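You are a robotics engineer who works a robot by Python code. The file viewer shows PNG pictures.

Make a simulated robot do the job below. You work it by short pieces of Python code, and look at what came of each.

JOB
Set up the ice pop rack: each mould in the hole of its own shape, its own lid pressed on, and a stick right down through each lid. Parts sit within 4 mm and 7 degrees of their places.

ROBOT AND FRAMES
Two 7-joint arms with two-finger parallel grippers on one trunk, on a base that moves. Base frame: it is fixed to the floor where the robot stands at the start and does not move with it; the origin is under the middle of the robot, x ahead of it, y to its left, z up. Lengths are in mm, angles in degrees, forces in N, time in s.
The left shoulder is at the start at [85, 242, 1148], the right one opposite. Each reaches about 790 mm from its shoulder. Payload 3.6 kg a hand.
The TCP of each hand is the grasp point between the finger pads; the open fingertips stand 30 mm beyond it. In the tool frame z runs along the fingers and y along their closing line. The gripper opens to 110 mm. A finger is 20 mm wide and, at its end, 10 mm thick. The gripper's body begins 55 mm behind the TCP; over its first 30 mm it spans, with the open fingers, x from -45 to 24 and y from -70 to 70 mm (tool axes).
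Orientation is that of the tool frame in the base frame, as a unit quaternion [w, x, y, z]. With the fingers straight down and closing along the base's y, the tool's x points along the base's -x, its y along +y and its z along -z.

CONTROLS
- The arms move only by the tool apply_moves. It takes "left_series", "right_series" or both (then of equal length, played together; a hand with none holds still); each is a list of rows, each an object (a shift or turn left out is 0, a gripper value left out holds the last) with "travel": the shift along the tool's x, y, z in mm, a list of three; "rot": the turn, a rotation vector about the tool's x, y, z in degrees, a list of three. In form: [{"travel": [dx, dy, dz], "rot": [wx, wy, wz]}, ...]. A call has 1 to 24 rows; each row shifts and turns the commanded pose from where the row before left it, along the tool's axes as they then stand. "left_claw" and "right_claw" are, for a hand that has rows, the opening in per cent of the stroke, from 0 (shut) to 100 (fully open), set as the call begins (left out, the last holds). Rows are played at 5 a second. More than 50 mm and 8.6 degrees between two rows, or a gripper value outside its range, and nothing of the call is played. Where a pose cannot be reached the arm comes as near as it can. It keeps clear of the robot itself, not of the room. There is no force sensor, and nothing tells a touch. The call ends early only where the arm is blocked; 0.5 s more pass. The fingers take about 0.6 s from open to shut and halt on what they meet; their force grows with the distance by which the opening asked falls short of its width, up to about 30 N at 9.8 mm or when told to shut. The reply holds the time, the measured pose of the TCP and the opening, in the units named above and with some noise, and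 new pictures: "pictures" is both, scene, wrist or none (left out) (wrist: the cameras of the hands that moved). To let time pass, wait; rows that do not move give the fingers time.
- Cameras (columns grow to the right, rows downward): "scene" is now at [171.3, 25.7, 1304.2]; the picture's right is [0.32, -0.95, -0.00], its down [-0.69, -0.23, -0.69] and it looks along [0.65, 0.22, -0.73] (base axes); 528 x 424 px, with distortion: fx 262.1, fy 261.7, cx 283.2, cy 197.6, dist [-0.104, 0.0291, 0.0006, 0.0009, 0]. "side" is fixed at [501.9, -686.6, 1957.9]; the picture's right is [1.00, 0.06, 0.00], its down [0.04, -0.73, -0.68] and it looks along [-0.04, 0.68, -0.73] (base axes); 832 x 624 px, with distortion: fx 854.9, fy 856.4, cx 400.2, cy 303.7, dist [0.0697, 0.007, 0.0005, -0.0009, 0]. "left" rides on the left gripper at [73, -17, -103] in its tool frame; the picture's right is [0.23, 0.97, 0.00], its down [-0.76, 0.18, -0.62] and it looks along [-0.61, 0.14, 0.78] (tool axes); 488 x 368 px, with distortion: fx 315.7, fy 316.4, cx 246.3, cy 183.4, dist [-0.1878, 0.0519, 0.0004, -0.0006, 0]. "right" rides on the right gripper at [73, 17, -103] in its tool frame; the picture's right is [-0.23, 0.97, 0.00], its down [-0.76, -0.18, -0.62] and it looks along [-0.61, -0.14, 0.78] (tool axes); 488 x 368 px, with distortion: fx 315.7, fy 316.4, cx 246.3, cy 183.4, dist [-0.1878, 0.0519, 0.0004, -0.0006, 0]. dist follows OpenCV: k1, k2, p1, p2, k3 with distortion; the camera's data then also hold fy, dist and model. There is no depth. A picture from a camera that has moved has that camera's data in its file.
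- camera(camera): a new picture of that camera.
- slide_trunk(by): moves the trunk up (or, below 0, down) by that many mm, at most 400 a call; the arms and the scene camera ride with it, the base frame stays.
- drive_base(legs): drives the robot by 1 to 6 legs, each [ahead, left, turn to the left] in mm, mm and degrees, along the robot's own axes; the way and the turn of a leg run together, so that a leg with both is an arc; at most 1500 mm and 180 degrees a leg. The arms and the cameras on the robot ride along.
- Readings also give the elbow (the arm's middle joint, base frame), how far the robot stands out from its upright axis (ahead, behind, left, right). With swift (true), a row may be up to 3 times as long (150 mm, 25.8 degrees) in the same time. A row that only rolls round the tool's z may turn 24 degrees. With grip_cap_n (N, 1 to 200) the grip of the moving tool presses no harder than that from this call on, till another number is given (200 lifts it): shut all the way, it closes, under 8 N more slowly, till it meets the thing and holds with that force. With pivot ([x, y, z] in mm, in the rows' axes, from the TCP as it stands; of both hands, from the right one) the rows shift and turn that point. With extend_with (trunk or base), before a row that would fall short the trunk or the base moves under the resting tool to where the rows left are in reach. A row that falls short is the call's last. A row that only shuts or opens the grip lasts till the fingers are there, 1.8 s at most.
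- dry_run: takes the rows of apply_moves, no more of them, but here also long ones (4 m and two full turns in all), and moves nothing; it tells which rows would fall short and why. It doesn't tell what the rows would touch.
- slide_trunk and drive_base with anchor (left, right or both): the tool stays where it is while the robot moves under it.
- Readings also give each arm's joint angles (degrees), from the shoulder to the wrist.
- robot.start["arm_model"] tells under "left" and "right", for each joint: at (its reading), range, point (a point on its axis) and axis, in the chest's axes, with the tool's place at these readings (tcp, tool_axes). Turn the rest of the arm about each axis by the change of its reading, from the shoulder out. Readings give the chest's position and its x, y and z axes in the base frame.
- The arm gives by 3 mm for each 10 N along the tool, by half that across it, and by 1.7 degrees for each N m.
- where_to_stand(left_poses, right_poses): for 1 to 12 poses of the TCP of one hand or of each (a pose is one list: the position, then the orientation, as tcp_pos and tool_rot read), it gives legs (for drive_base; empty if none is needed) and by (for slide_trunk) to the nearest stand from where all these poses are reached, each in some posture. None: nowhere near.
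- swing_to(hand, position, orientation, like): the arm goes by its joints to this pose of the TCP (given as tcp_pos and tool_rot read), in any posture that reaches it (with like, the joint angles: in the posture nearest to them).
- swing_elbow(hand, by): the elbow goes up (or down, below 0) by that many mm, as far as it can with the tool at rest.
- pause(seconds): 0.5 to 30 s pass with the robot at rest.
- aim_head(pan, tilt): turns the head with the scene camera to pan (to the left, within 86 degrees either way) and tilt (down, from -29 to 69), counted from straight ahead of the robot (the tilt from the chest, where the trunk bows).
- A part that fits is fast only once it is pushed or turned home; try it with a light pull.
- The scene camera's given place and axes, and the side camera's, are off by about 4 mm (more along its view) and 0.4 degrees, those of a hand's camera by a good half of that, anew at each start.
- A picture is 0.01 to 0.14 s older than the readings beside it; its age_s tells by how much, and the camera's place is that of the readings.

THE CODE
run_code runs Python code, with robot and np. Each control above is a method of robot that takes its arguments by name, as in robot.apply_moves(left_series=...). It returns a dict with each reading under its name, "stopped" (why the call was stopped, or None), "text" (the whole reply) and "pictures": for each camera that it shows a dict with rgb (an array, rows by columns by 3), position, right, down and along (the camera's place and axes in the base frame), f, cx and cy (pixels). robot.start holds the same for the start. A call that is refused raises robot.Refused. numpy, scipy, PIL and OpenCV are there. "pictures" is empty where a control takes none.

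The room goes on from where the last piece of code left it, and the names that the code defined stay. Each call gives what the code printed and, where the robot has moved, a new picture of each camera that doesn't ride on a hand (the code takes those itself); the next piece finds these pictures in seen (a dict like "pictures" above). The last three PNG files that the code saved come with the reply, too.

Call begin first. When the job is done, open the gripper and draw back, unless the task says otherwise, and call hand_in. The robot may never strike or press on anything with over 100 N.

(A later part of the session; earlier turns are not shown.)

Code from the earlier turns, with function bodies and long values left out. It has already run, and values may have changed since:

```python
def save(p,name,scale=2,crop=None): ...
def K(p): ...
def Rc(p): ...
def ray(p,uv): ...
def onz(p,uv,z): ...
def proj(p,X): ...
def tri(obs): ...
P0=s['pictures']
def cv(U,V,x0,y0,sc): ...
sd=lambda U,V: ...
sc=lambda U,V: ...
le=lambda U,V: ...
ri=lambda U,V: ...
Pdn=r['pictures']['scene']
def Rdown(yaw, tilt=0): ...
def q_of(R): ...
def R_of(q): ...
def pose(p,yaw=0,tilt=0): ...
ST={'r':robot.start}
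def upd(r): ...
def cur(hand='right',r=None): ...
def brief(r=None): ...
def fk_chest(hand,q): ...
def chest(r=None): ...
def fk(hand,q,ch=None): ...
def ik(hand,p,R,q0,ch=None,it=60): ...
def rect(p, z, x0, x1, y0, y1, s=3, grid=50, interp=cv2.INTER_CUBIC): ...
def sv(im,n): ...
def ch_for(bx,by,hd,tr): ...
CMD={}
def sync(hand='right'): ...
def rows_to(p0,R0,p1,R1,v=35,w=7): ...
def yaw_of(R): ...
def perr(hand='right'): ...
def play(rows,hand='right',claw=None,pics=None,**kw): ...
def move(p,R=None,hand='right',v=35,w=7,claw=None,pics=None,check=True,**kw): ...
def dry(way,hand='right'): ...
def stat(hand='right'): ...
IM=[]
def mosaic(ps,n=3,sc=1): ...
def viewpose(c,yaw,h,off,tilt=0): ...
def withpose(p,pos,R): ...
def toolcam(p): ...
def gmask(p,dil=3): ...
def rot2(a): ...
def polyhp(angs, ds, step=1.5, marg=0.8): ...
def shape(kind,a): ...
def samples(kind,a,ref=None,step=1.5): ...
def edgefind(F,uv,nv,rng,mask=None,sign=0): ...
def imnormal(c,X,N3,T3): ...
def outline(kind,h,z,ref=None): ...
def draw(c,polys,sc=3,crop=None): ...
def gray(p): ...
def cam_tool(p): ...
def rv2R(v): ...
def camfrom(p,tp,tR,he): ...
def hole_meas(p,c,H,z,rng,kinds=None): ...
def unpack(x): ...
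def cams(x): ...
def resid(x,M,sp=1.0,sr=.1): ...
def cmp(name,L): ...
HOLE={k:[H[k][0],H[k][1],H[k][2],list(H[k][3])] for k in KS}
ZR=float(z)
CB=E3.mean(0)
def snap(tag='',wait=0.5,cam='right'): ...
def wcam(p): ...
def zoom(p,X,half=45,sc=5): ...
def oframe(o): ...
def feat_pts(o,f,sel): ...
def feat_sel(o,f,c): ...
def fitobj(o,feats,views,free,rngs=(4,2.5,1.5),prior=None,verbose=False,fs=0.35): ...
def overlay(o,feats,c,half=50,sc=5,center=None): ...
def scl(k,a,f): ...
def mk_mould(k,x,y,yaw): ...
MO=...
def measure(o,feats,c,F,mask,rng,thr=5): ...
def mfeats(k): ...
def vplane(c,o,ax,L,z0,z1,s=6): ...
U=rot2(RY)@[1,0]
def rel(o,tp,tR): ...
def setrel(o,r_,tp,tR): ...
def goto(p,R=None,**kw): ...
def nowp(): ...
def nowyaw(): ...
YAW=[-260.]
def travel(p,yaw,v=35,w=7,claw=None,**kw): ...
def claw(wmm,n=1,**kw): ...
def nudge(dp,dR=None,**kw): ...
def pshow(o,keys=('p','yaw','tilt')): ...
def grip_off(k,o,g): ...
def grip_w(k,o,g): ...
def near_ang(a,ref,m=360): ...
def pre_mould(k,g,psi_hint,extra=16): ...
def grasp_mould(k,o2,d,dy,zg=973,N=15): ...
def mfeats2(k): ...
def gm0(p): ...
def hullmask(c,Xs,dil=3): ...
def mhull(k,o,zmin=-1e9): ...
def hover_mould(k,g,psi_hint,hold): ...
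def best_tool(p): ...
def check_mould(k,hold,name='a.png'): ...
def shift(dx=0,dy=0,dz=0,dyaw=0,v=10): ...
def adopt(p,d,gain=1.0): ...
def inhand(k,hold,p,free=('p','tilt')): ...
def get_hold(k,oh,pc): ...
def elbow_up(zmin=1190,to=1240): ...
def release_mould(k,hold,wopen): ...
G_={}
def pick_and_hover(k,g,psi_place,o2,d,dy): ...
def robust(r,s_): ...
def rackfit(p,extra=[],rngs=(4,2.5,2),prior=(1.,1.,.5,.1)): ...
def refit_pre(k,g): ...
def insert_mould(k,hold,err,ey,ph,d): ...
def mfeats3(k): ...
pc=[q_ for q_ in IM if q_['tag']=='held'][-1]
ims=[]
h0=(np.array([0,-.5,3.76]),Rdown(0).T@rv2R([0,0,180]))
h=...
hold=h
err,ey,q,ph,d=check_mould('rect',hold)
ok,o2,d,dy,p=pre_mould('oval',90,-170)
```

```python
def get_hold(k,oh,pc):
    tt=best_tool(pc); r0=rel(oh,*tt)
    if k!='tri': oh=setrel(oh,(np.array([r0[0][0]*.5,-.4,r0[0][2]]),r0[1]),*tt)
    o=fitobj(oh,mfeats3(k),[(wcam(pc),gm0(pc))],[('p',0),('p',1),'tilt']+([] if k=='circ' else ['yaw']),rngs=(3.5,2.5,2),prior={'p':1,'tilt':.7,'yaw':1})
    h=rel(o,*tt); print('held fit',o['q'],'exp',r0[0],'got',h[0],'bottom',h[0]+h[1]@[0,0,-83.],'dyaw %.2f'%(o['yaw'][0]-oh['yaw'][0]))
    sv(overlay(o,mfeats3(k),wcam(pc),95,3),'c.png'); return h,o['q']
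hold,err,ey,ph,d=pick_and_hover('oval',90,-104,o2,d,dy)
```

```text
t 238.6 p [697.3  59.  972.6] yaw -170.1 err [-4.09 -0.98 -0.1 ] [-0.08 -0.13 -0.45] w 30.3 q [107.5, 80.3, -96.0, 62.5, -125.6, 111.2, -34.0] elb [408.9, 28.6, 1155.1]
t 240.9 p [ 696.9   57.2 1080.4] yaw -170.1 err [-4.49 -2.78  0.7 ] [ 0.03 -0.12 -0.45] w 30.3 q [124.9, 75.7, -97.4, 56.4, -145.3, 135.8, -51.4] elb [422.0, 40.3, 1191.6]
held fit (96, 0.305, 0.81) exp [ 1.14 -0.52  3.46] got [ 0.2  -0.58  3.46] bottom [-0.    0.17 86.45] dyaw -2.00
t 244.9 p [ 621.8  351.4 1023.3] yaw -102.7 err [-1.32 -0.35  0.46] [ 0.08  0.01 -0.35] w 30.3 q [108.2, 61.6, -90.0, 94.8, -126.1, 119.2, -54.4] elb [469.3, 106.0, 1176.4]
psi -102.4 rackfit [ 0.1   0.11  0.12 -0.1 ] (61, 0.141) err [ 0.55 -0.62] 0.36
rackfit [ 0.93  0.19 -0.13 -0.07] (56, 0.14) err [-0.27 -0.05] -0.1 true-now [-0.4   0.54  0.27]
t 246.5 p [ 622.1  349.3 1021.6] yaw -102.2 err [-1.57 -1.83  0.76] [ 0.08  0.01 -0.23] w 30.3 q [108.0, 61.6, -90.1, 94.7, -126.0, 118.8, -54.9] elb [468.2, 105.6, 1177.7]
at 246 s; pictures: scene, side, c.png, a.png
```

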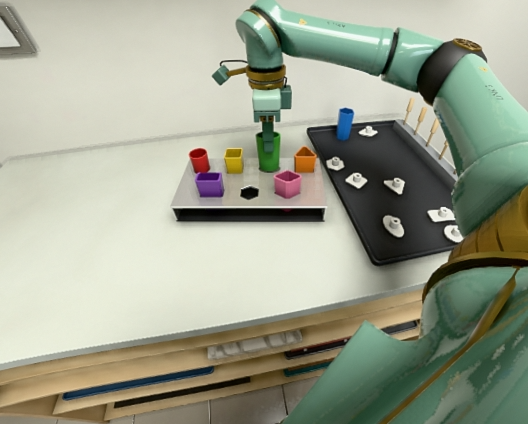

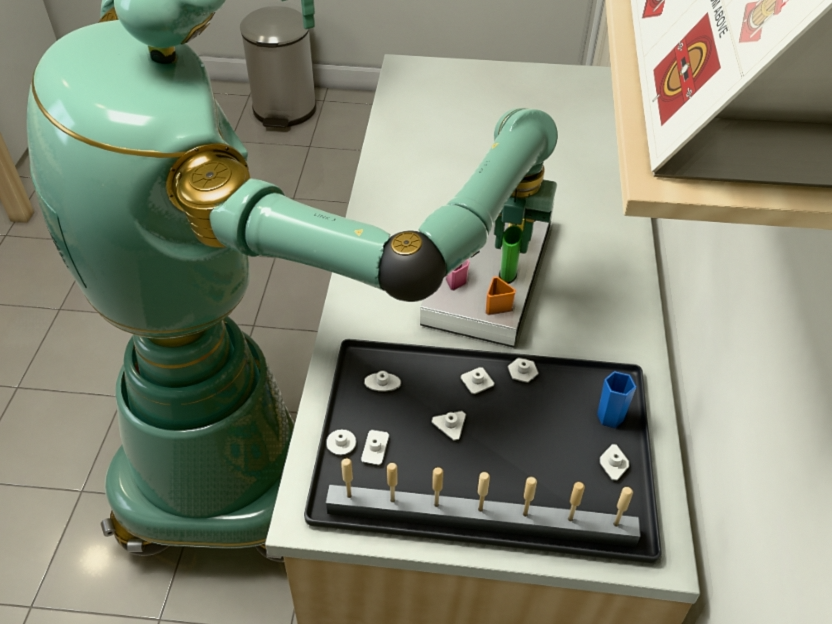

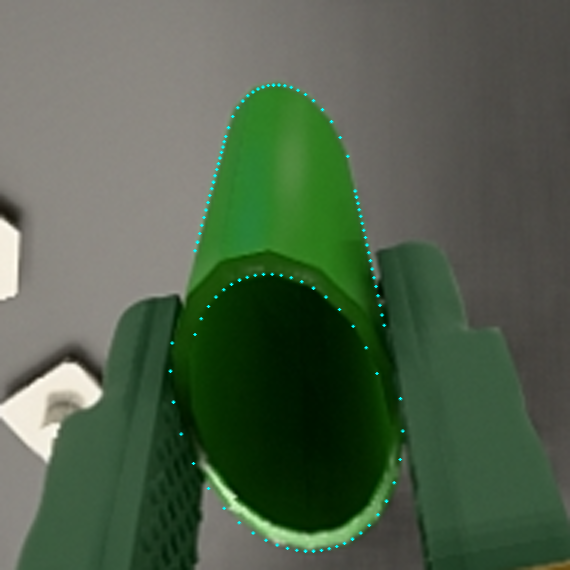

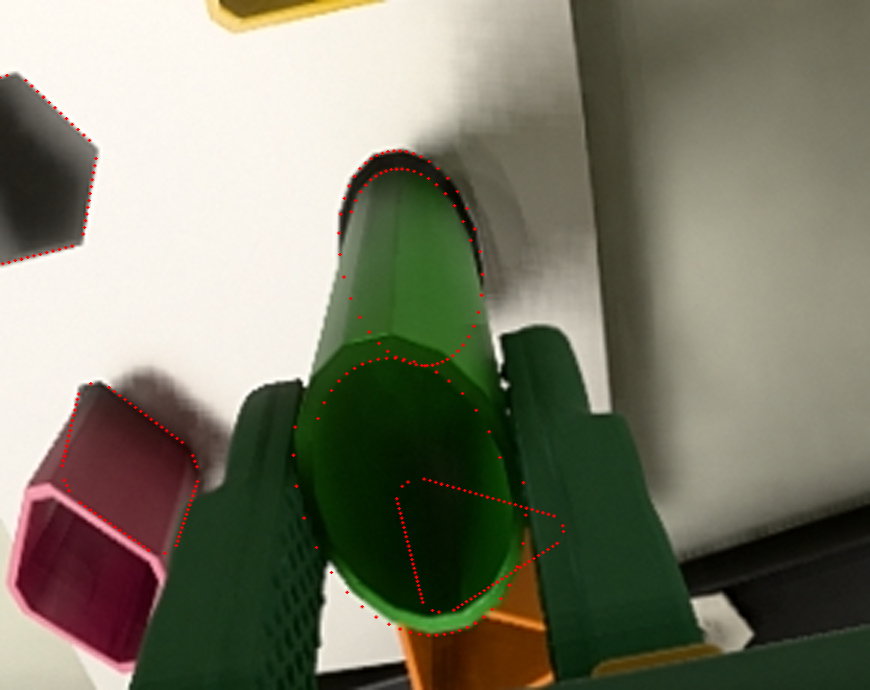

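```python
_shape=shape
def shape(kind,a):
    if kind=='oval':
        t=np.radians(np.arange(0,360,22.5)); V_=np.c_[a[0]*np.cos(t),a[1]*np.sin(t)]; e=np.roll(V_,-1,0)-V_
        n=np.c_[e[:,1],-e[:,0]]; return V_,n/np.linalg.norm(n,axis=1,keepdims=True)
    return _shape(kind,a)
def samples(kind,a,ref=None,step=1.5):
    V,n=shape(kind,a); W=np.roll(V,-1,0)
    if ref is None:
        ref=[]
        for i in range(len(V)):
            L=np.linalg.norm(W[i]-V[i])
            if kind=='circ' or L<5: ref.append((i,.5))
            else:
                k=max(1,int((L-3)/step)); ref+=[(i,t) for t in (1.5+(L-3)*(np.arange(k)+.5)/k)/L]
        ref=np.array(ref)
    i=ref[:,0].astype(int);t=ref[:,1:]
    return V[i]*(1-t)+W[i]*t,n[i],ref
HOLE['oval'][3]=[HOLE['oval'][3][0]*1.013,HOLE['oval'][3][1]*1.013]
MO['oval']['so']=[25.9,15.6]; MO['oval']['si']=[22.4,13.45]; MO['oval']['sb']=[22.5,13.55]
pc=[q_ for q_ in IM if q_['tag']=='held'][-1]; ims=[]; hs=[]
h0=(np.array([0.2,-.5,3.46]),Rdown(0).T@rv2R([0,0,180]))
ft=mfeats3('oval')+[('ring','oval','so','zt','near',0)]
for q_ in (pc,ph):
    tt=best_tool(q_); o0=setrel(MO['oval'],h0,*tt); o=fitobj(o0,ft,[(wcam(q_),gm0(q_))],[('p',0),('p',1),'tilt','yaw'],rngs=(3,2),prior={'p':1,'tilt':.7,'yaw':2})
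    h=rel(o,*tt); hs.append(h); print(o['q'],h[0],h[0]+h[1]@[0,0,-83.],o['yaw'][0]-o0['yaw'][0]); ims.append(overlay(o,ft,wcam(q_),90,4))
sv(np.hstack(ims),'a.png')
```

```text
(104, 0.361, 0.64) [ 0.11 -0.68  3.46] [-0.26  0.05 86.46] -2.5509241476226086
(100, 0.426, 0.6) [ 0.18 -0.37  3.46] [ 0.55  0.12 86.46] -0.20032411164157793
at 246 s; pictures: a.png
```

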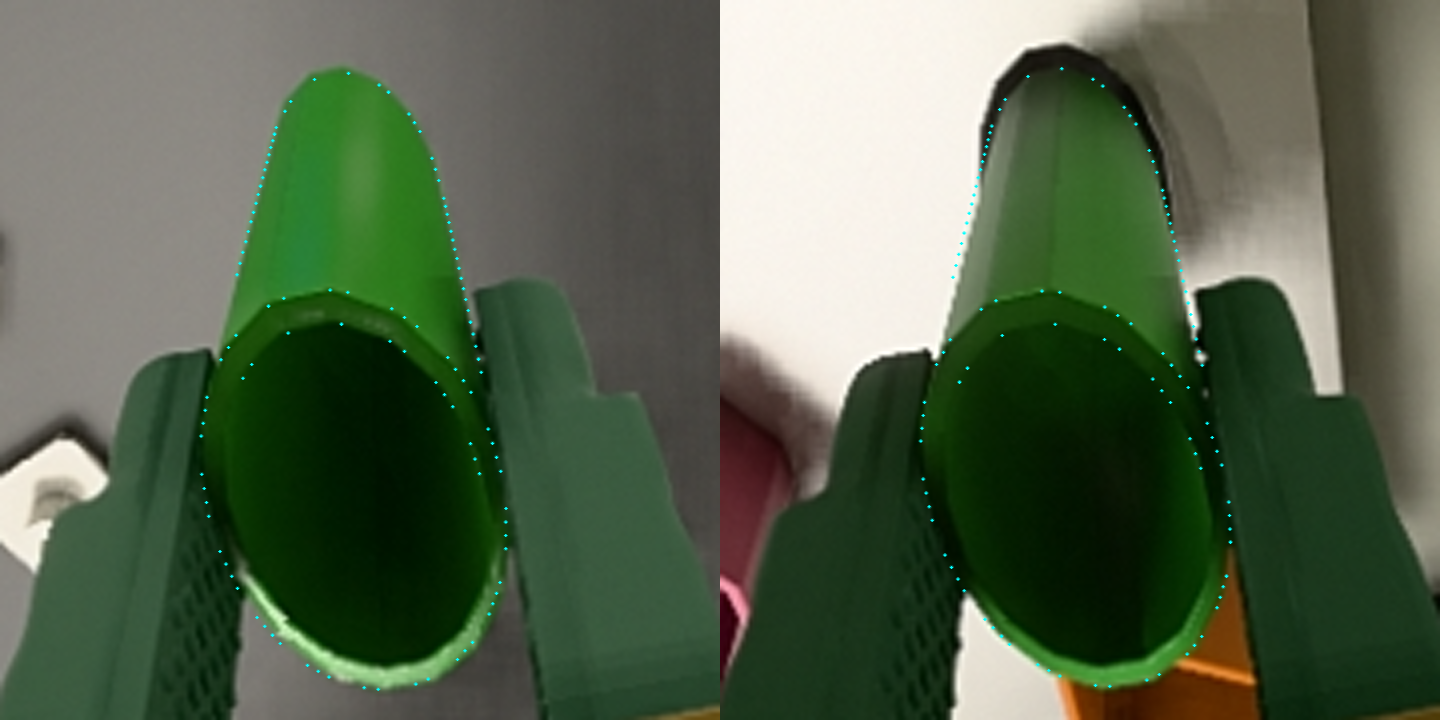

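```python
hold=hs[1]
err,ey,q,ph,d=check_mould('oval',hold); shift(*err,-1,ey); err,ey,q,ph,d=check_mould('oval',hold)
assert np.linalg.norm(err)<1.3
insert_mould('oval',hold,err*.6,ey,ph,d)
release_mould('oval',hold,46)
travel([560,250,1100],-100); stat()
```

```text
rackfit [ 0.9   0.24 -0.27 -0.02] (49, 0.137) err [-0.33 -0.72] -1.99 true-now [-0.41  0.66  0.13]
rackfit [-0.42  0.38 -0.09 -0.09] (54, 0.15) err [0.25 0.65] 0.03 true-now [-0.61 -0.01 -0.62]
1006.0 z-now -0.15 err [ 0.76 -0.03] (48, 0.099) hand [ 0.37  0.15 -0.49] (35, 0.218, 0.83)
988.0 z-now -0.90 err [0.44 0.26] (36, 0.073) hand [ 0.25  0.11 -0.44] (34, 0.212, 0.85)
978.6 z-now -0.23 err [-0.11  0.64] (36, 0.097) hand [ 0.47  0.14 -0.62] (37, 0.237, 0.84)
974.6 z-now 2.23 err [-0.73  0.15] (36, 0.145) hand [ 0.5   0.12 -0.68] (37, 0.313, 0.84)
t 257.4 p [ 556.8  249.9 1099.1] yaw -100.1 err [-2.9  0.1 -0.6] [ 0.16 -0.07 -0.19] w 46.2 q [126.6, 79.7, -93.9, 109.8, -131.8, 140.1, -72.2] elb [404.7, 24.2, 1189.6]
at 257 s; pictures: scene, side, a.png, c.png, b.png
```

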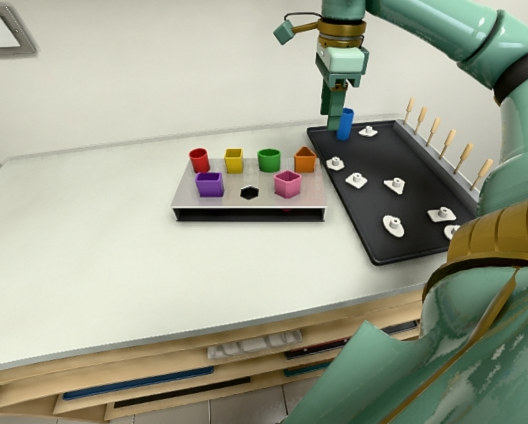

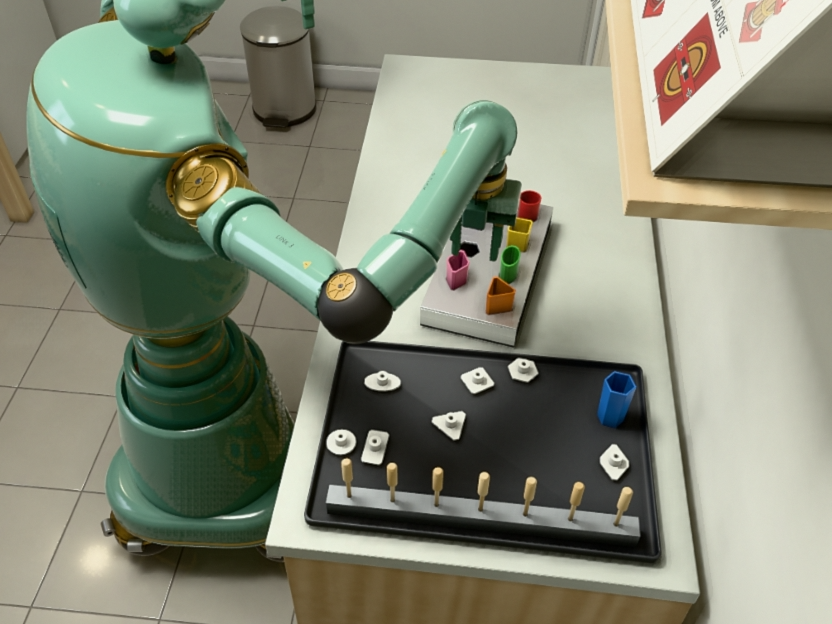

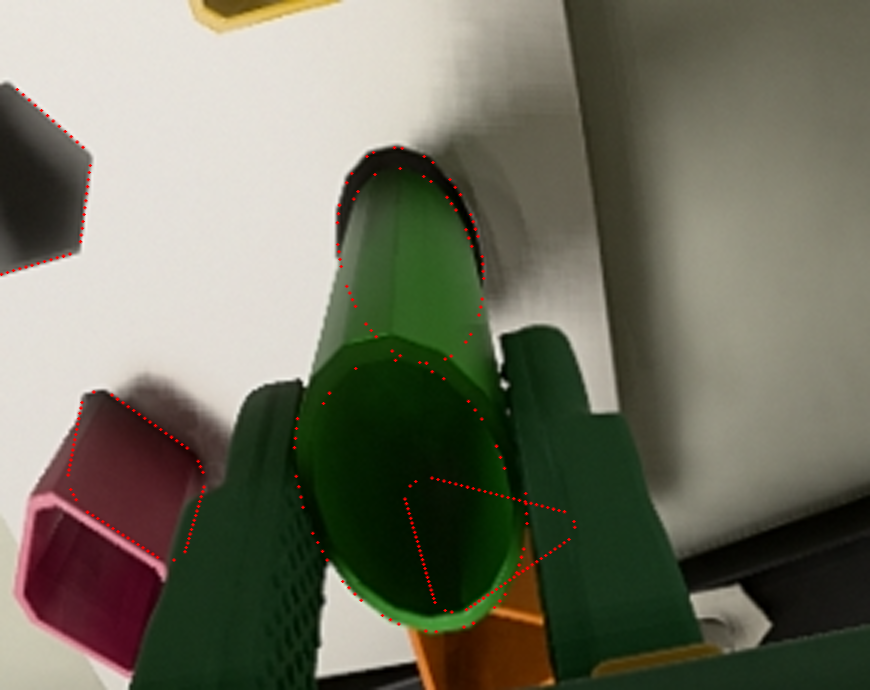

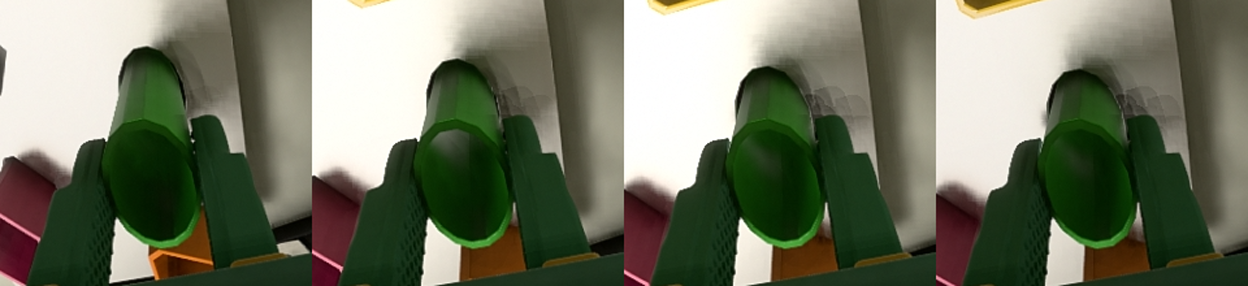

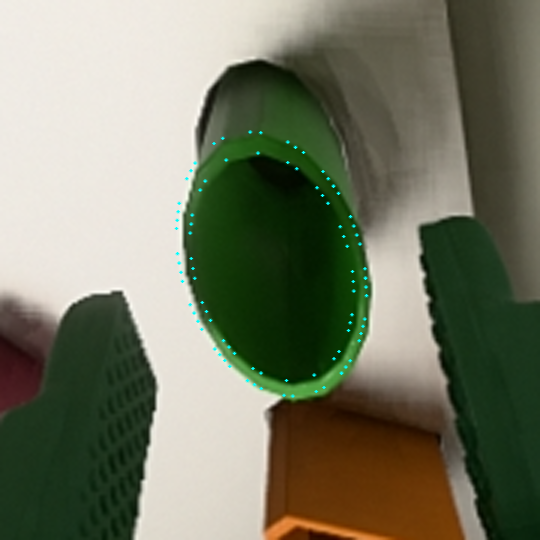

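```python
S2=seen['side']; save(S2,'a.png',4,(90,420,330,624))
for uv,z_ in [((103,528),90),((140,548),90),((272,553),60),((110,490),170),((200,535),150),((283,557),860),((297,620),760)]:
    X=onz(S2,uv,z_); print(uv,X, rot2(-29.8)@(X[:2]-[-5.9,415]))
print(tri([(Pdn,cv(620,528,0,0,2)),(P0['scene'],(331,407))]))
print(onz(Pdn,[cv(620,528,0,0,2),cv(135,491,0,0,2)],0))
L=[pose([773,97,973],-75),pose([773,97,1080],-75),pose([770,10,928],-90),pose([754,-102,1000],-90),pose([754,-102,1110],-90),pose([556,409,1080],-104),pose([662,502,1130],-104),pose([537,334,1010],-104)]
print(robot.where_to_stand(right_poses=L)['text'])
```

```text
(103, 528) [-260.23  294.13   90.  ] [-280.77   21.51]
(140, 548) [-159.47  247.46   90.  ] [-216.53  -69.06]
(272, 553) [144.12 263.98  60.  ] [  55.13 -205.6 ]
(110, 490) [-240.72  349.12  170.  ] [-236.51   59.54]
(200, 535) [-10.61 254.88 150.  ] [ -83.66 -136.6 ]
(283, 557) [ 310.89 -141.76  860.  ] [  -1.79 -640.57]
(297, 620) [ 327.85 -184.83  760.  ] [  -8.48 -686.37]
(array([267.94, -96.38, 310.62]), [[0.0, -0.0], [-0.0, 0.0]])
[[ 305.47 -127.27    0.  ]
 [ 381.07 1125.44    0.  ]]
legs: [[-75.0, -300.0, 0.0], [0.0, 0.0, 60.0]]
by: 100.0
at 257 s; pictures: scene, side, a.png
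```

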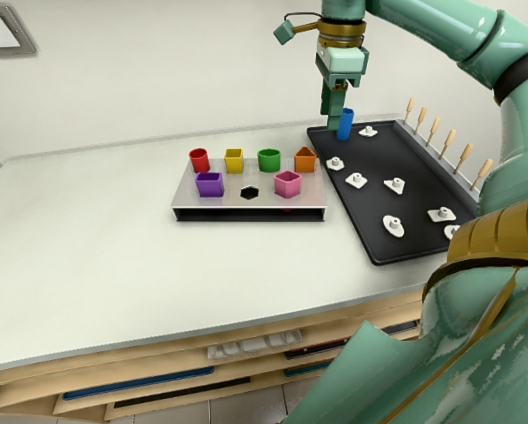

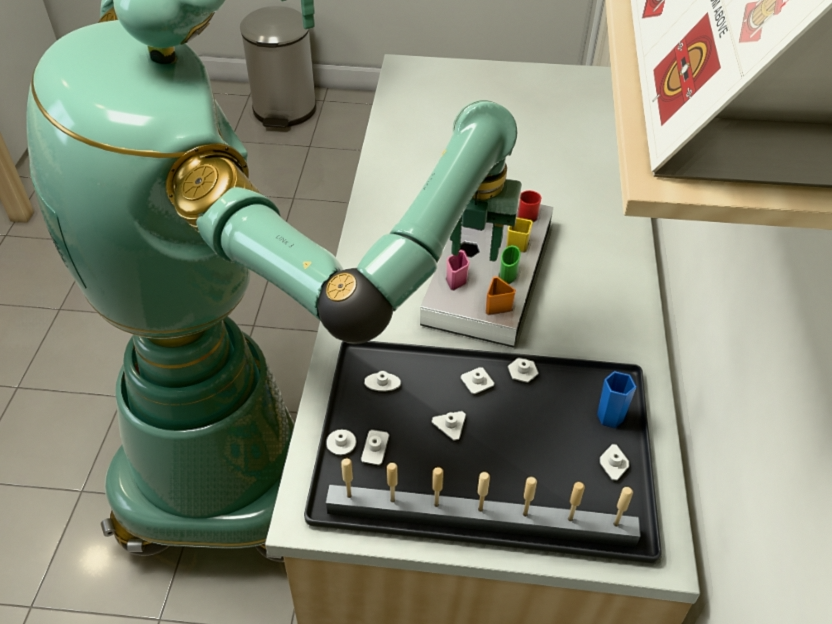

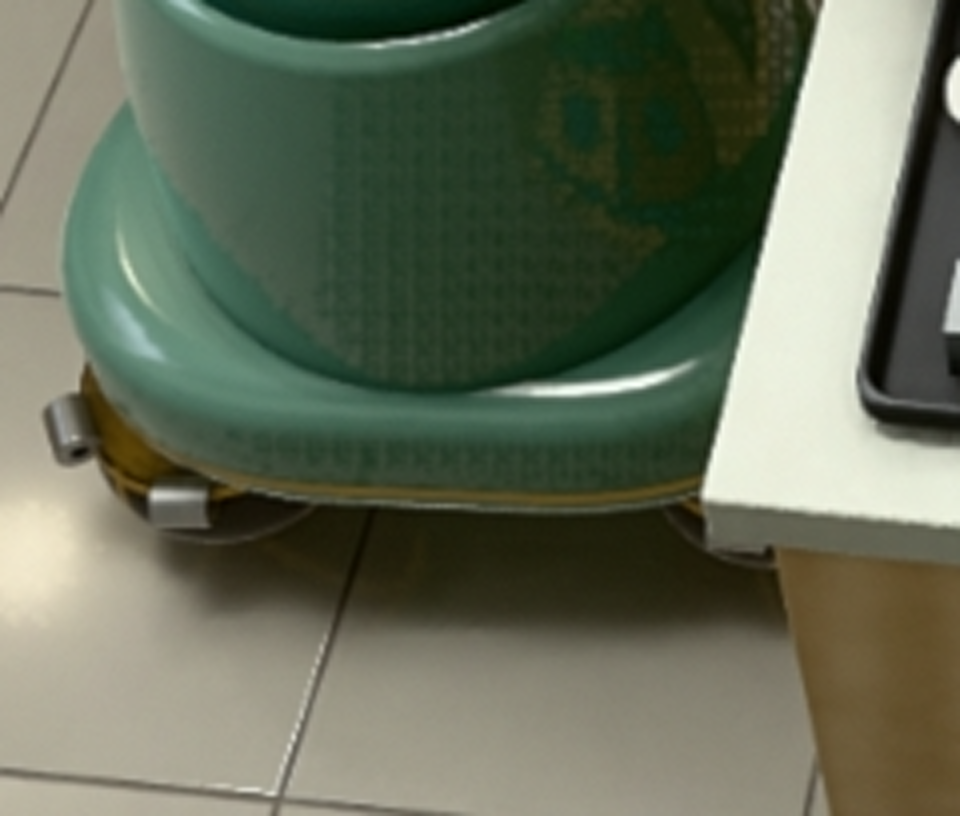

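```python
def drive_world(dx,dy):
    hd=ST['r']['robot x, y, heading'][2]; a,l=rot2(-hd)@[dx,dy]
    p0,R0=cur(); r=upd(robot.drive_base(legs=[[float(a),float(l),0]])); upd(robot.pause(seconds=.5)); brief()
    sync('left'); sync('right'); YAW[0]=near_ang(yaw_of(CMD['right'][1]),YAW[0]); CB[:]=0; CB[:3]=[.82,1.21,-.13]
drive_world(20,-185)
upd(robot.aim_head(pan=-25,tilt=48))
print(dry([([773,97,1075],-75),([773,97,972],-75),([770,10,1000],-90),([770,10,925],-90),([754,-102,1080],-90),([754,-102,1000],-90)]))
travel([580,380,1100],-104); stat(); p=snap('rack'); d,q,tt,c=rackfit(p,rngs=(6,4,2),prior=(3,3,.5,.2)); print(d,q,tt[0]-nowp())
sv(draw(c,[outline(kk,hh,ZR)[0] for kk,hh in HOLE.items()],2.5),'a.png')
```

```text
time 259.8
right_tcp_pos [577.3, 65.6, 1099.3]
right_tool_rot [0.0, 0.767, 0.642, 0.0]
right_grip_width 46.2
right_joint angles [126.8, 79.7, -94.0, 109.6, -132.0, 140.5, -72.6]
right_elbow [423.6, -158.6, 1191.2]
left_tcp_pos [229.1, 682.3, 1142.0]
left_elbow [-37.7, 774.7, 1271.4]
chest position [68.8, 264.0, 1155.3]
chest axes [[0.8535, 0.4903, -0.1766], [-0.4982, 0.8671, 0.0], [0.1531, 0.088, 0.9843]]
robot x, y, heading [15.7, 236.3, 30.3]
stands out [491.0, 299.0, 566.0, 608.0]
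trunk travel left (down, up) [-269.0, 494.0]
every row is in reach
t 263.4 p [ 579.1  378.1 1099.9] yaw -103.8 err [-0.08 -0.69 -0.23] [-0.16  0.02  0.19] w 46.2 q [114.2, 27.0, -86.7, 77.4, -125.5, 128.0, -40.2] elb [509.6, 104.3, 1223.2]
[ 0.11 -0.15 -0.1   0.01] (60, 0.113) [-0.36 -0.85  0.79]
at 264 s; pictures: scene, side, a.png
```

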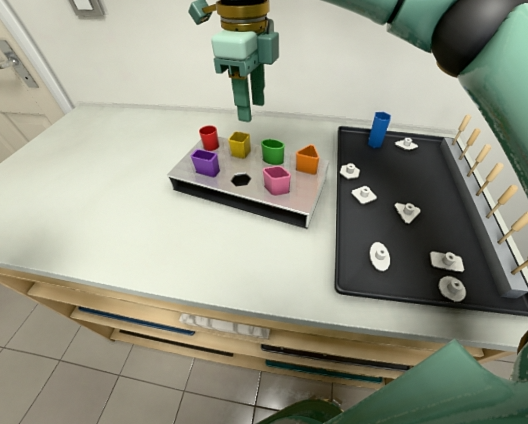

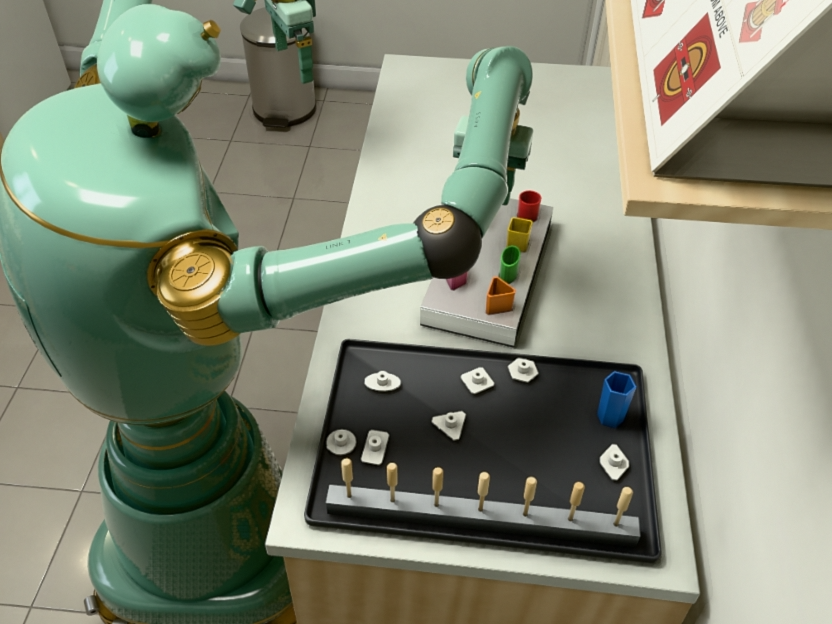

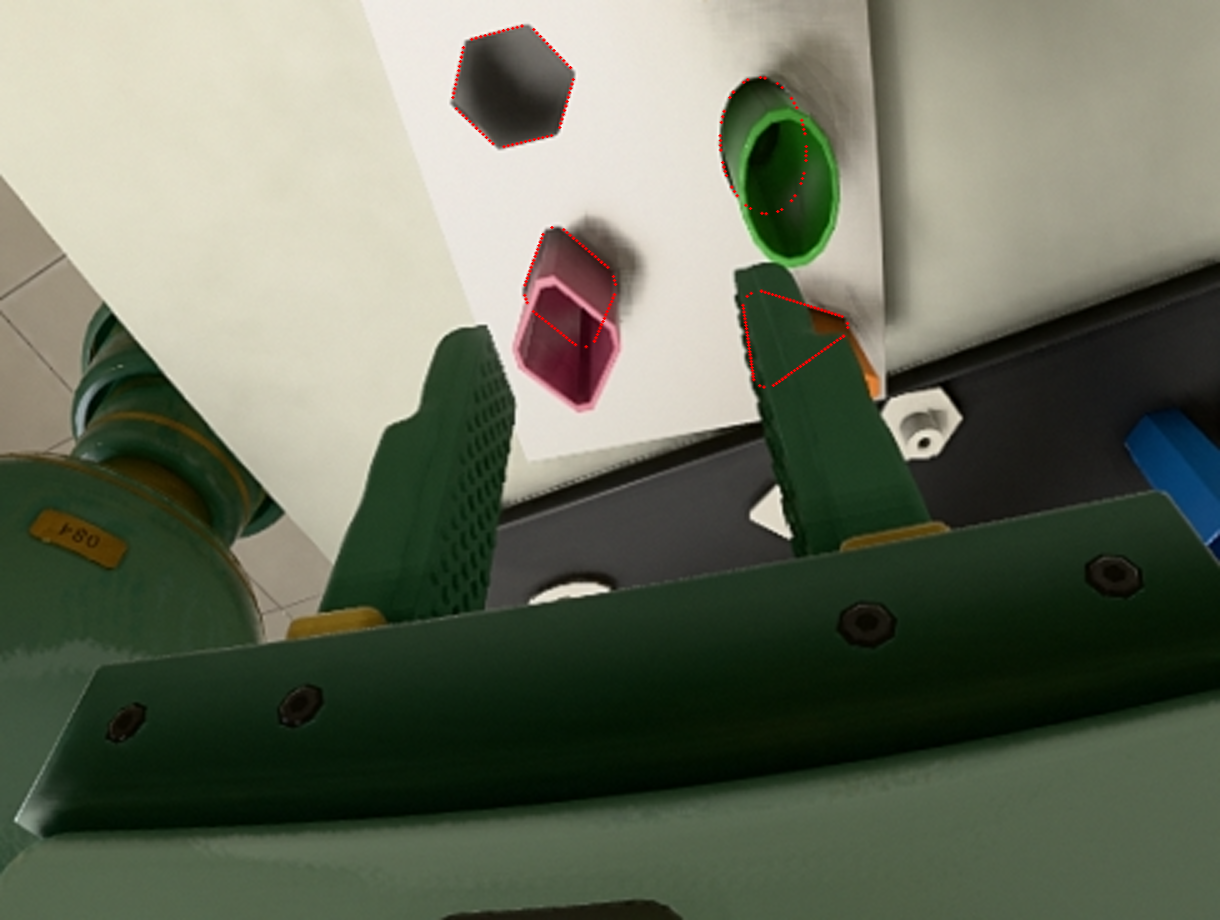

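```python
CB[:3]=[0.5,0.4,0.4]
print(dry([([700,150,1080],-40),([773,97,1075],-14.7),([773,97,972],-14.7)]))
travel([700,150,1085],-40); stat()
ok,o2,d,dy,p=pre_mould('hex',90,-15)
```

```text
right hand would fall short: row 2 (row 2: joint 7 at its end (1 is at the shoulder); short by 7.0 mm and 2.0 degrees; another posture of the arm reaches the last pose; with extend_with the robot looks for a place from which the rows are in reach)
t 266.4 p [ 699.9  148.3 1085.1] yaw -39.7 err [ 0.4 -1.3  0.5] [-0.03  0.25  0.27] w 46.2 q [124.5, 54.3, -105.9, 74.2, -119.0, 120.9, -133.1] elb [487.5, -46.6, 1229.3]
time: 267.8
left_tcp_pos: [228.9, 682.2, 1141.9]
left_tool_rot: [-0.001, -0.259, 0.966, -0.001]
left_grip_width: 110.2
left_joint angles: [141.9, 59.2, -107.3, 114.3, 159.8, -123.1, 96.9]
left_elbow: [-38.8, 773.3, 1272.3]
right_tcp_pos: [766.4, 101.0, 1075.6]
right_tool_rot: [0.001, 0.149, 0.989, -0.001]
right_grip_width: 55.3
right_joint angles: [124.3, 46.7, -119.1, 48.7, -108.3, 113.8, -172.3]
right_elbow: [500.4, -9.3, 1240.3]
right hand out of reach, approached as far as the arm can: row 4 (row 4: joint 7 at its end (1 is at the shoulder); short by 9.0 mm and 2.0 degrees)
right joints allow a turn about the tool's z of: [350.0, 0.0]
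trunk travel left (down, up): [-269.0, 494.0]
robot x, y, heading: [15.7, 236.3, 30.3]
stands out: [644.0, 299.0, 566.0, 547.0]
chest position: [69.1, 264.4, 1160.1]
chest axes: [[0.8542, 0.4907, -0.172], [-0.4981, 0.8671, 0.0], [0.1491, 0.0856, 0.9851]]
head pan, tilt: [-25.0, 47.9]
Traceback (most recent call last):
  File "code25", line 14, in pre_mould
    travel([*xy,1075],psi,claw=(grip_w(k,o,g)+extra)/1.1); travel([*xy,1010],psi); stat()
    ~~~~~~^^^^^^^^^^^^^^^^^^^^^^^^^^^^^^^^^^^^^^^^^^^^^^^
  File "code23", line 25, in travel
    r=goto(p0+(p-p0)*i/n,y0+(yaw-y0)*i/n,v=v,w=w,claw=claw,**kw)
  File "code23", line 17, in goto
    return move(np.array(p,float)-CB[:3],rv2R(CB[3:]).T@R,**kw)
  File "code11", line 33, in move
    print(r['text']); raise RuntimeError('off %s %s'%(e,a))
                      ^^^^^^^^^^^^^^^^^^^^^^^^^^^^^^^^^^^^^
RuntimeError: off [-6.3  4.8  1. ] [-0.13 -0.1  -2.42]
at 268 s; pictures: scene, side
```

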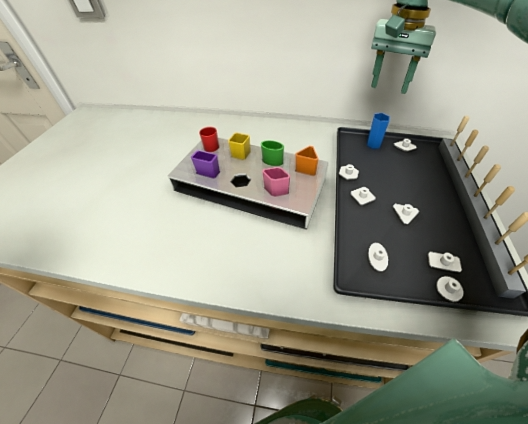

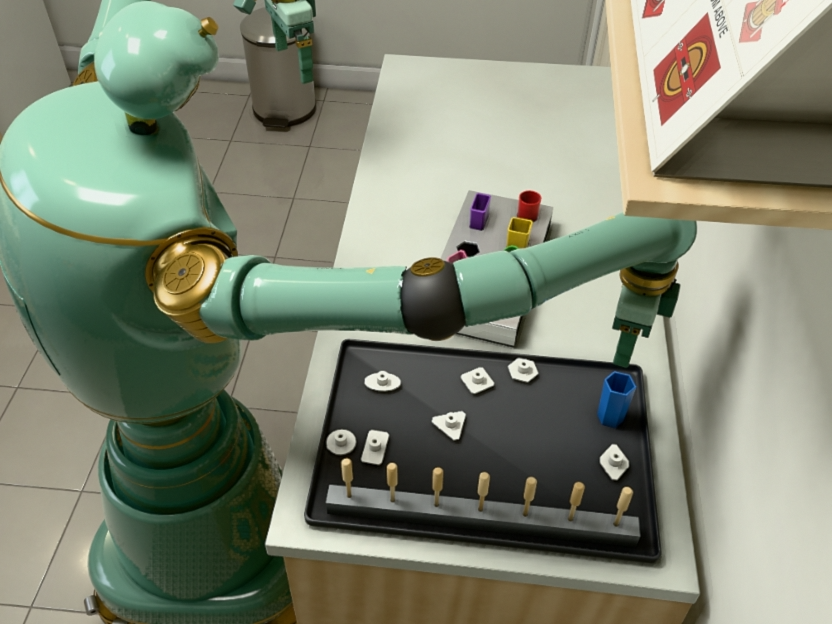

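```python
sync('right'); CB[:]=0; CB[:3]=[.82,1.21,-.13]; YAW[0]=yaw_of(CMD['right'][1]); print(YAW)
travel([730,100,1078],-30); travel([735,100,1078],-74.7); stat()
print(dry([([773,97,1075],-74.7),([773,97,972],-74.7)]))
ok,o2,d,dy,p=pre_mould('hex',30,-75)
```

```text
[-17.135289281281562]
t 271.1 p [ 732.3   97.4 1077.1] yaw -74.6 err [-1.88 -1.39 -1.03] [-0.07 -0.09  0.07] w 55.3 q [130.3, 54.2, -118.6, 64.5, -111.4, 115.2, -107.2] elb [487.4, -49.8, 1236.9]
every row is in reach
t 272.8 p [ 771.3   94.7 1009.3] yaw -74.6 err [-1.08 -0.69 -0.83] [0.14 0.18 0.15] w 55.3 q [117.9, 49.8, -115.8, 51.5, -107.2, 106.1, -110.4] elb [505.1, -21.2, 1205.3]
(177, 0.401, 0.67) p [772.33  96.15 969.  ] yaw [-14.63] tilt [0 0]
ok True corr [0.56 1.12] -0.05 z est 1009.2360095770644
at 273 s; pictures: scene, side, a.png
```

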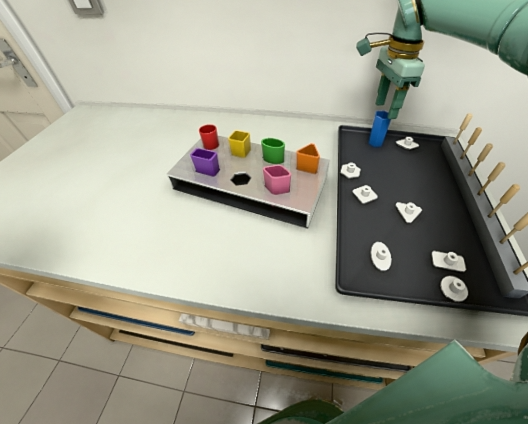

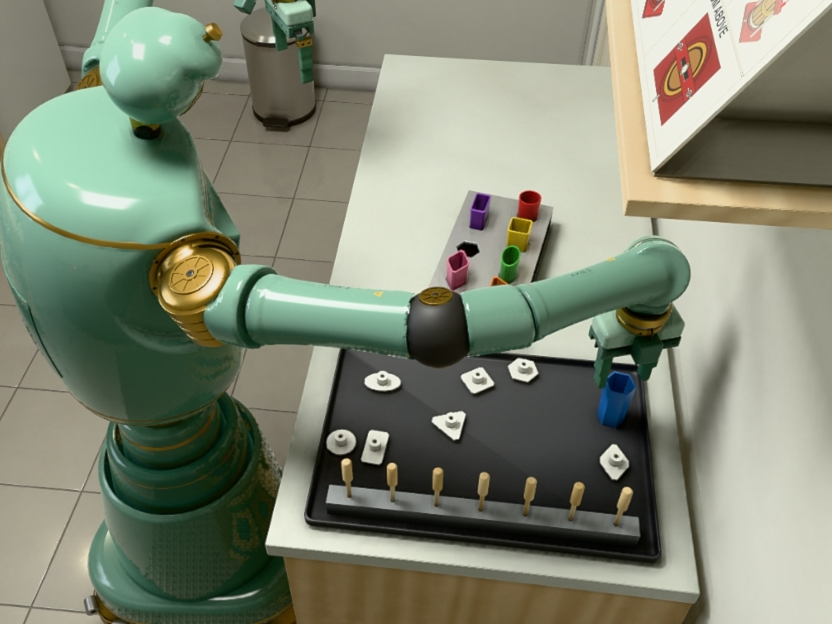

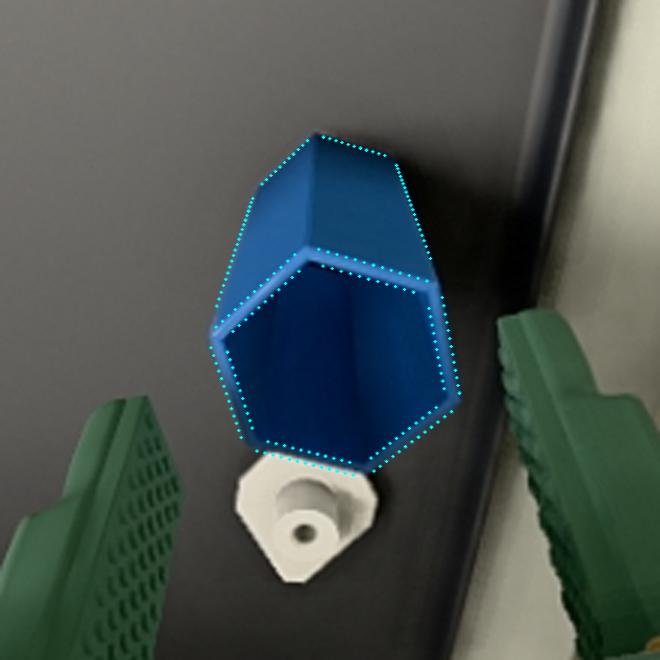

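```python
print(dry([([556,409,1080],-74.5),([556,409,974],-74.5)]))
hold,err,ey,ph,d=pick_and_hover('hex',30,-74.5,o2,d,dy)
```

```text
every row is in reach
t 277.2 p [772.1  96.5 973.7] yaw -74.6 err [-0.85 -0.    0.57] [-0.02  0.16  0.2 ] w 38.5 q [113.1, 50.2, -114.1, 52.1, -106.0, 101.1, -107.5] elb [505.8, -19.9, 1187.0]
t 279.1 p [ 770.8   96.5 1079.4] yaw -74.6 err [-2.15 -0.   -0.73] [-0.02  0.16  0.2 ] w 38.5 q [125.4, 45.6, -119.1, 44.9, -109.3, 116.6, -118.8] elb [501.5, -4.7, 1238.2]
held fit (131, 0.25, 0.8) exp [-1.03 -0.95  3.24] got [-0.85 -0.43  3.24] bottom [-1.17 -0.38 86.24] dyaw 1.14
t 283.5 p [ 554.5  408.1 1022.5] yaw -75.6 err [-0.97 -1.2  -0.55] [ 0.09 -0.07 -0.08] w 38.5 q [115.7, 23.9, -101.6, 82.3, -108.5, 104.9, -51.0] elb [507.8, 119.3, 1220.3]
psi -75.5 rackfit [0. 0. 0. 0.] (0, 0) err [0.22 0.08] 0.13
Traceback (most recent call last):
  File "code52", line 3, in <module>
    hold,err,ey,ph,d=pick_and_hover('hex',30,-74.5,o2,d,dy)
                     ~~~~~~~~~~~~~~^^^^^^^^^^^^^^^^^^^^^^^^
  File "code35", line 31, in pick_and_hover
    assert np.linalg.norm(err)<4 and q[0]>12 and q[1]<.35
           ^^^^^^^^^^^^^^^^^^^^^^^^^^^^^^^^^^^^^^^^^^^^^^
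AssertionError
at 284 s; pictures: scene, side, c.png, a.png
```

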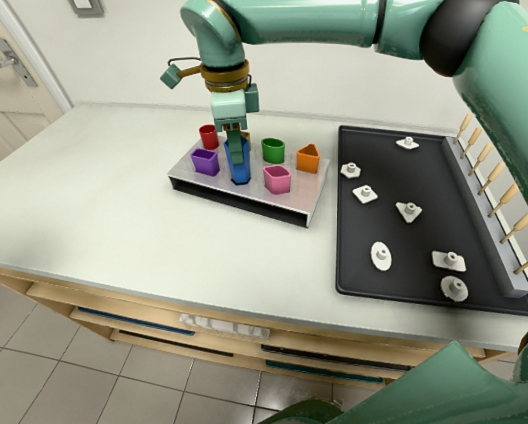

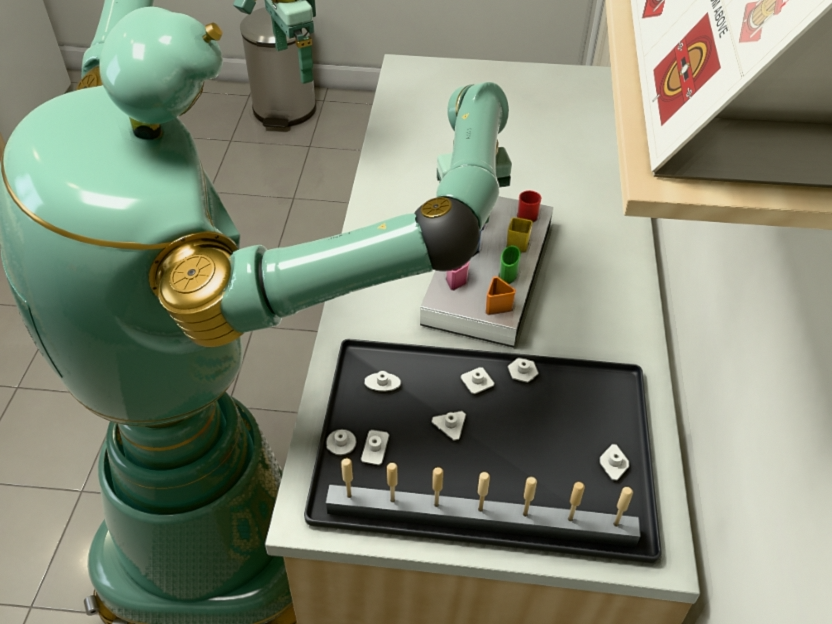

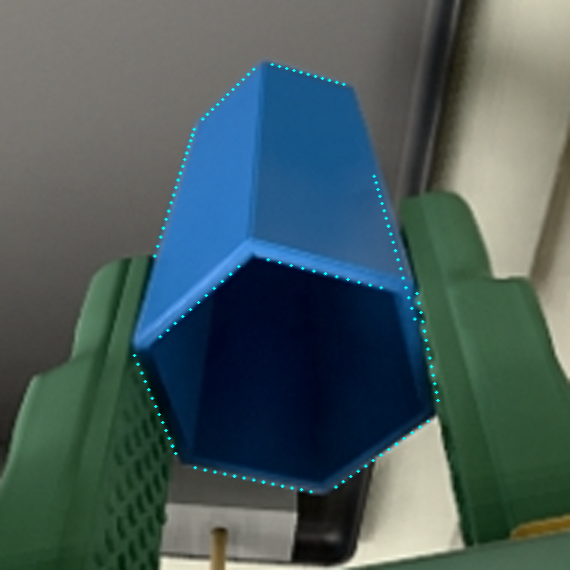

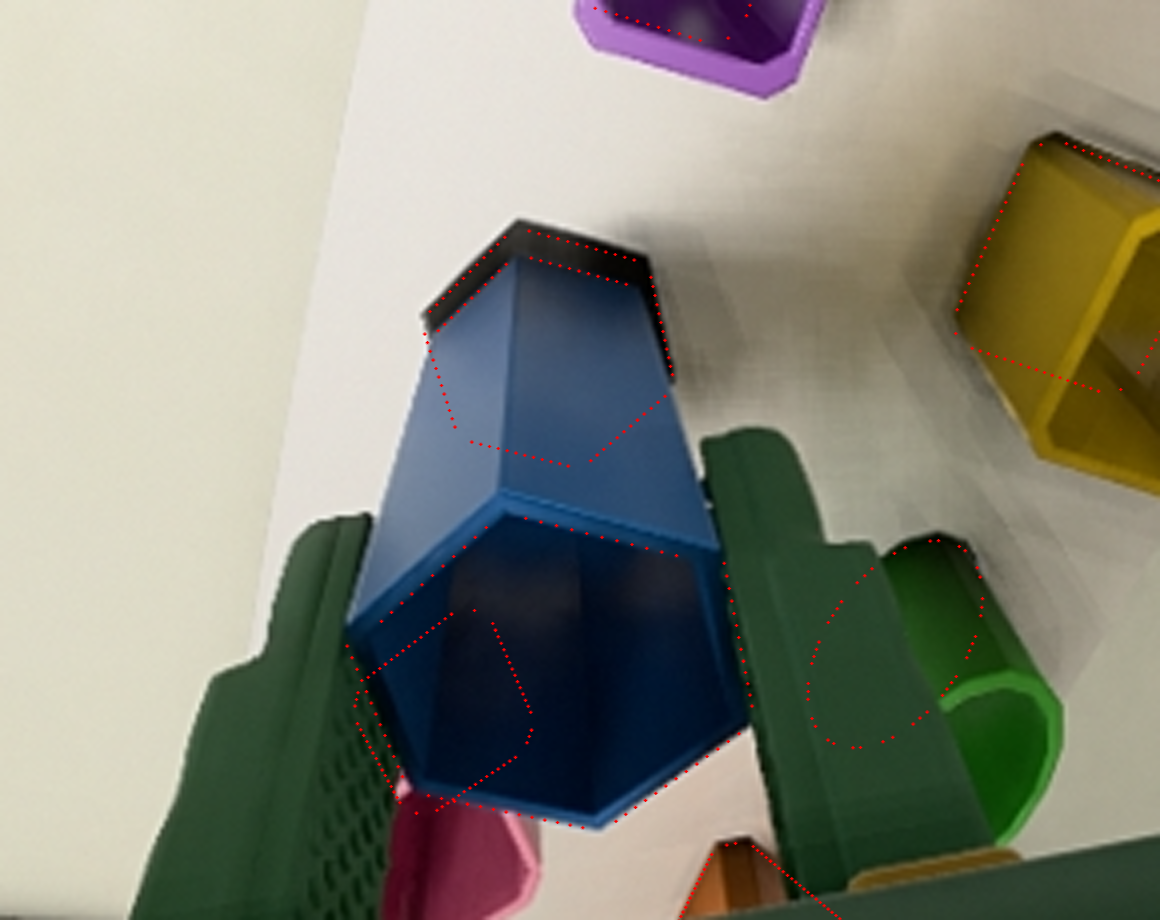

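```python
hold=G_['hold']
# flats are gripped: no turn in the hand
yrel=np.degrees(np.arctan2(*((Rdown(0)@hold[1])[[1,0],0]))); print(yrel)
hold=(hold[0],rv2R([0,0,(yrel-near_ang(0,yrel,60))*.8])@hold[1]); print(np.degrees(np.arctan2(*((Rdown(0)@hold[1])[[1,0],0]))))
_rackfit=rackfit
def rackfit(p,extra=[],**kw):
    ex=[(X-X.mean(0))*[.8,.8,.95]+X.mean(0) for X in extra]
    return _rackfit(p,ex,rngs=(2.5,2,1.5))
err,ey,q,ph,d=check_mould('hex',hold); shift(*err,-2,ey); err,ey,q,ph,d=check_mould('hex',hold)
```

```text
61.07158262935497
60.21431652587099
rackfit [-0.03 -1.21  0.3   0.  ] (40, 0.195) err [0.25 1.29] 0.99 true-now [-0.32 -1.5   0.75]
rackfit [ 0.28  0.29  0.08 -0.  ] (39, 0.105) err [ 0.34 -0.49] -0.02 true-now [-0.67 -0.97  1.24]
at 286 s; pictures: scene, side, a.png
```

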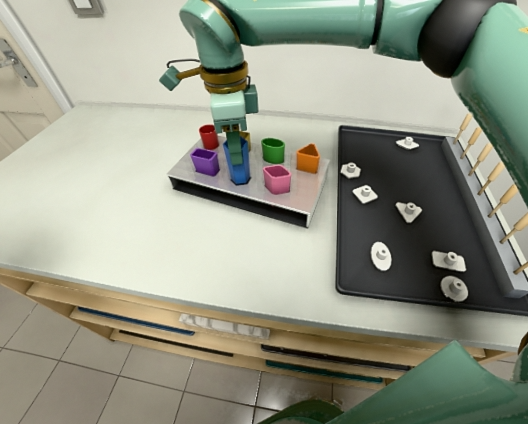

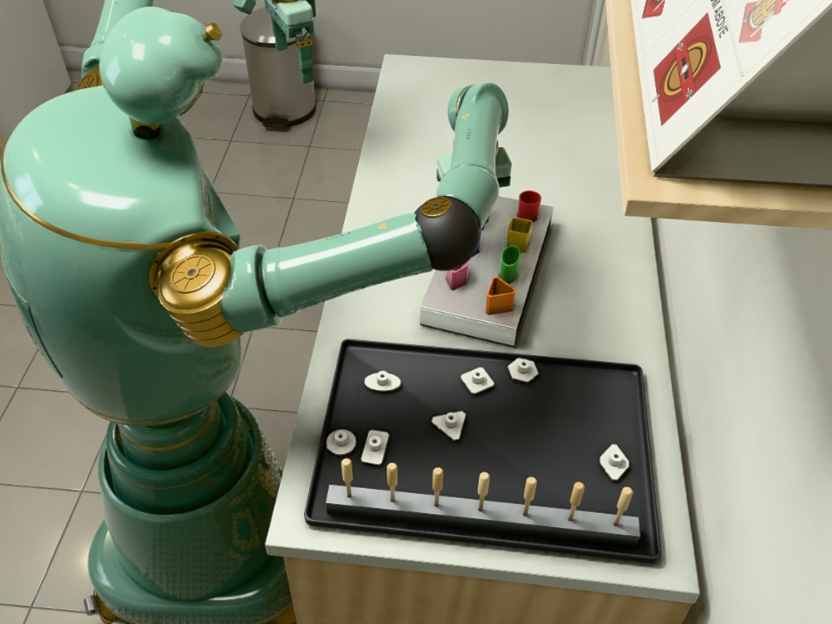

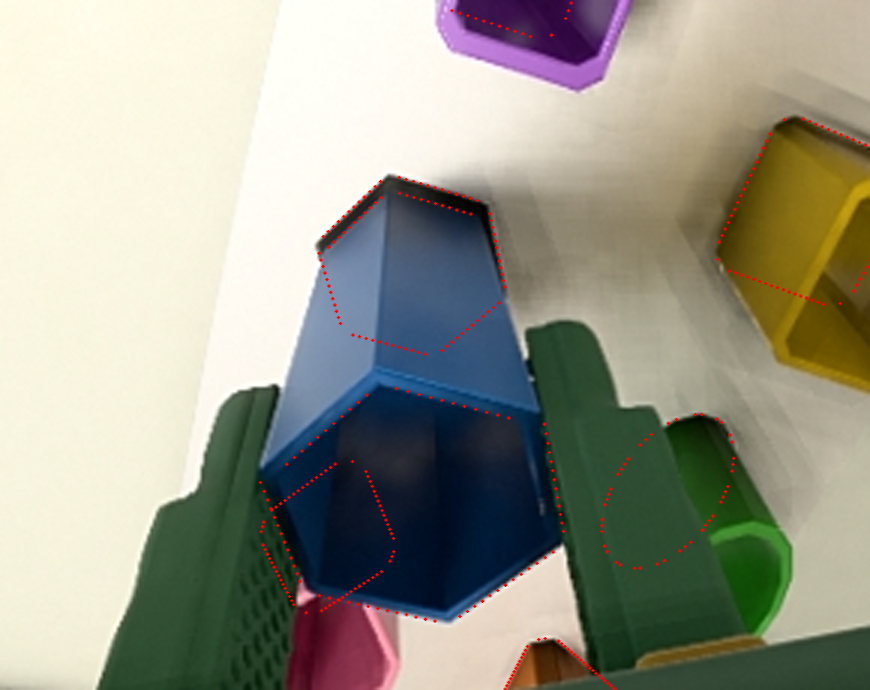

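```python
rackfit=_rackfit
insert_mould('hex',hold,err*.6,ey,ph,d)
release_mould('hex',hold,54)
views=[([560,400,1090],-30),([590,400,1090],-90),([600,340,1090],-150),([600,350,1090],-200),([570,300,1090],-260),([580,380,1080],-280)]
print(dry(views))
n0=len(IM); claw(110)
for p_,y_ in views:
    travel(p_,y_); snap('rack')
stat(); sv(mosaic(IM[n0:]),'a.png'); RK=IM[n0:]
```

```text
1006.0 z-now -1.46 err [ 0.4 -0.3] (0, 0) hand [-0.33 -0.08  0.6 ] (72, 0.098, 0.86)
988.0 z-now -0.62 err [0.35 0.21] (0, 0) hand [-0.28 -0.06  0.55] (66, 0.127, 0.85)
978.3 z-now -0.58 err [ 0.52 -0.92] (0, 0) hand [-0.33 -0.11  0.62] (71, 0.12, 0.85)
974.3 z-now 1.53 err [ 0.2  -0.37] (0, 0) hand [-0.31 -0.11  0.58] (71, 0.112, 0.85)
every row is in reach
t 309.5 p [ 578.7  377.5 1078.1] yaw 80.0 err [-1.  -2.3 -1.6] [0.   0.   0.02] w 109.5 q [111.2, 27.8, -85.0, 79.2, -127.3, 127.1, 137.5] elb [513.4, 100.6, 1205.2]
at 309 s; pictures: scene, side, c.png, b.png, a.png
```

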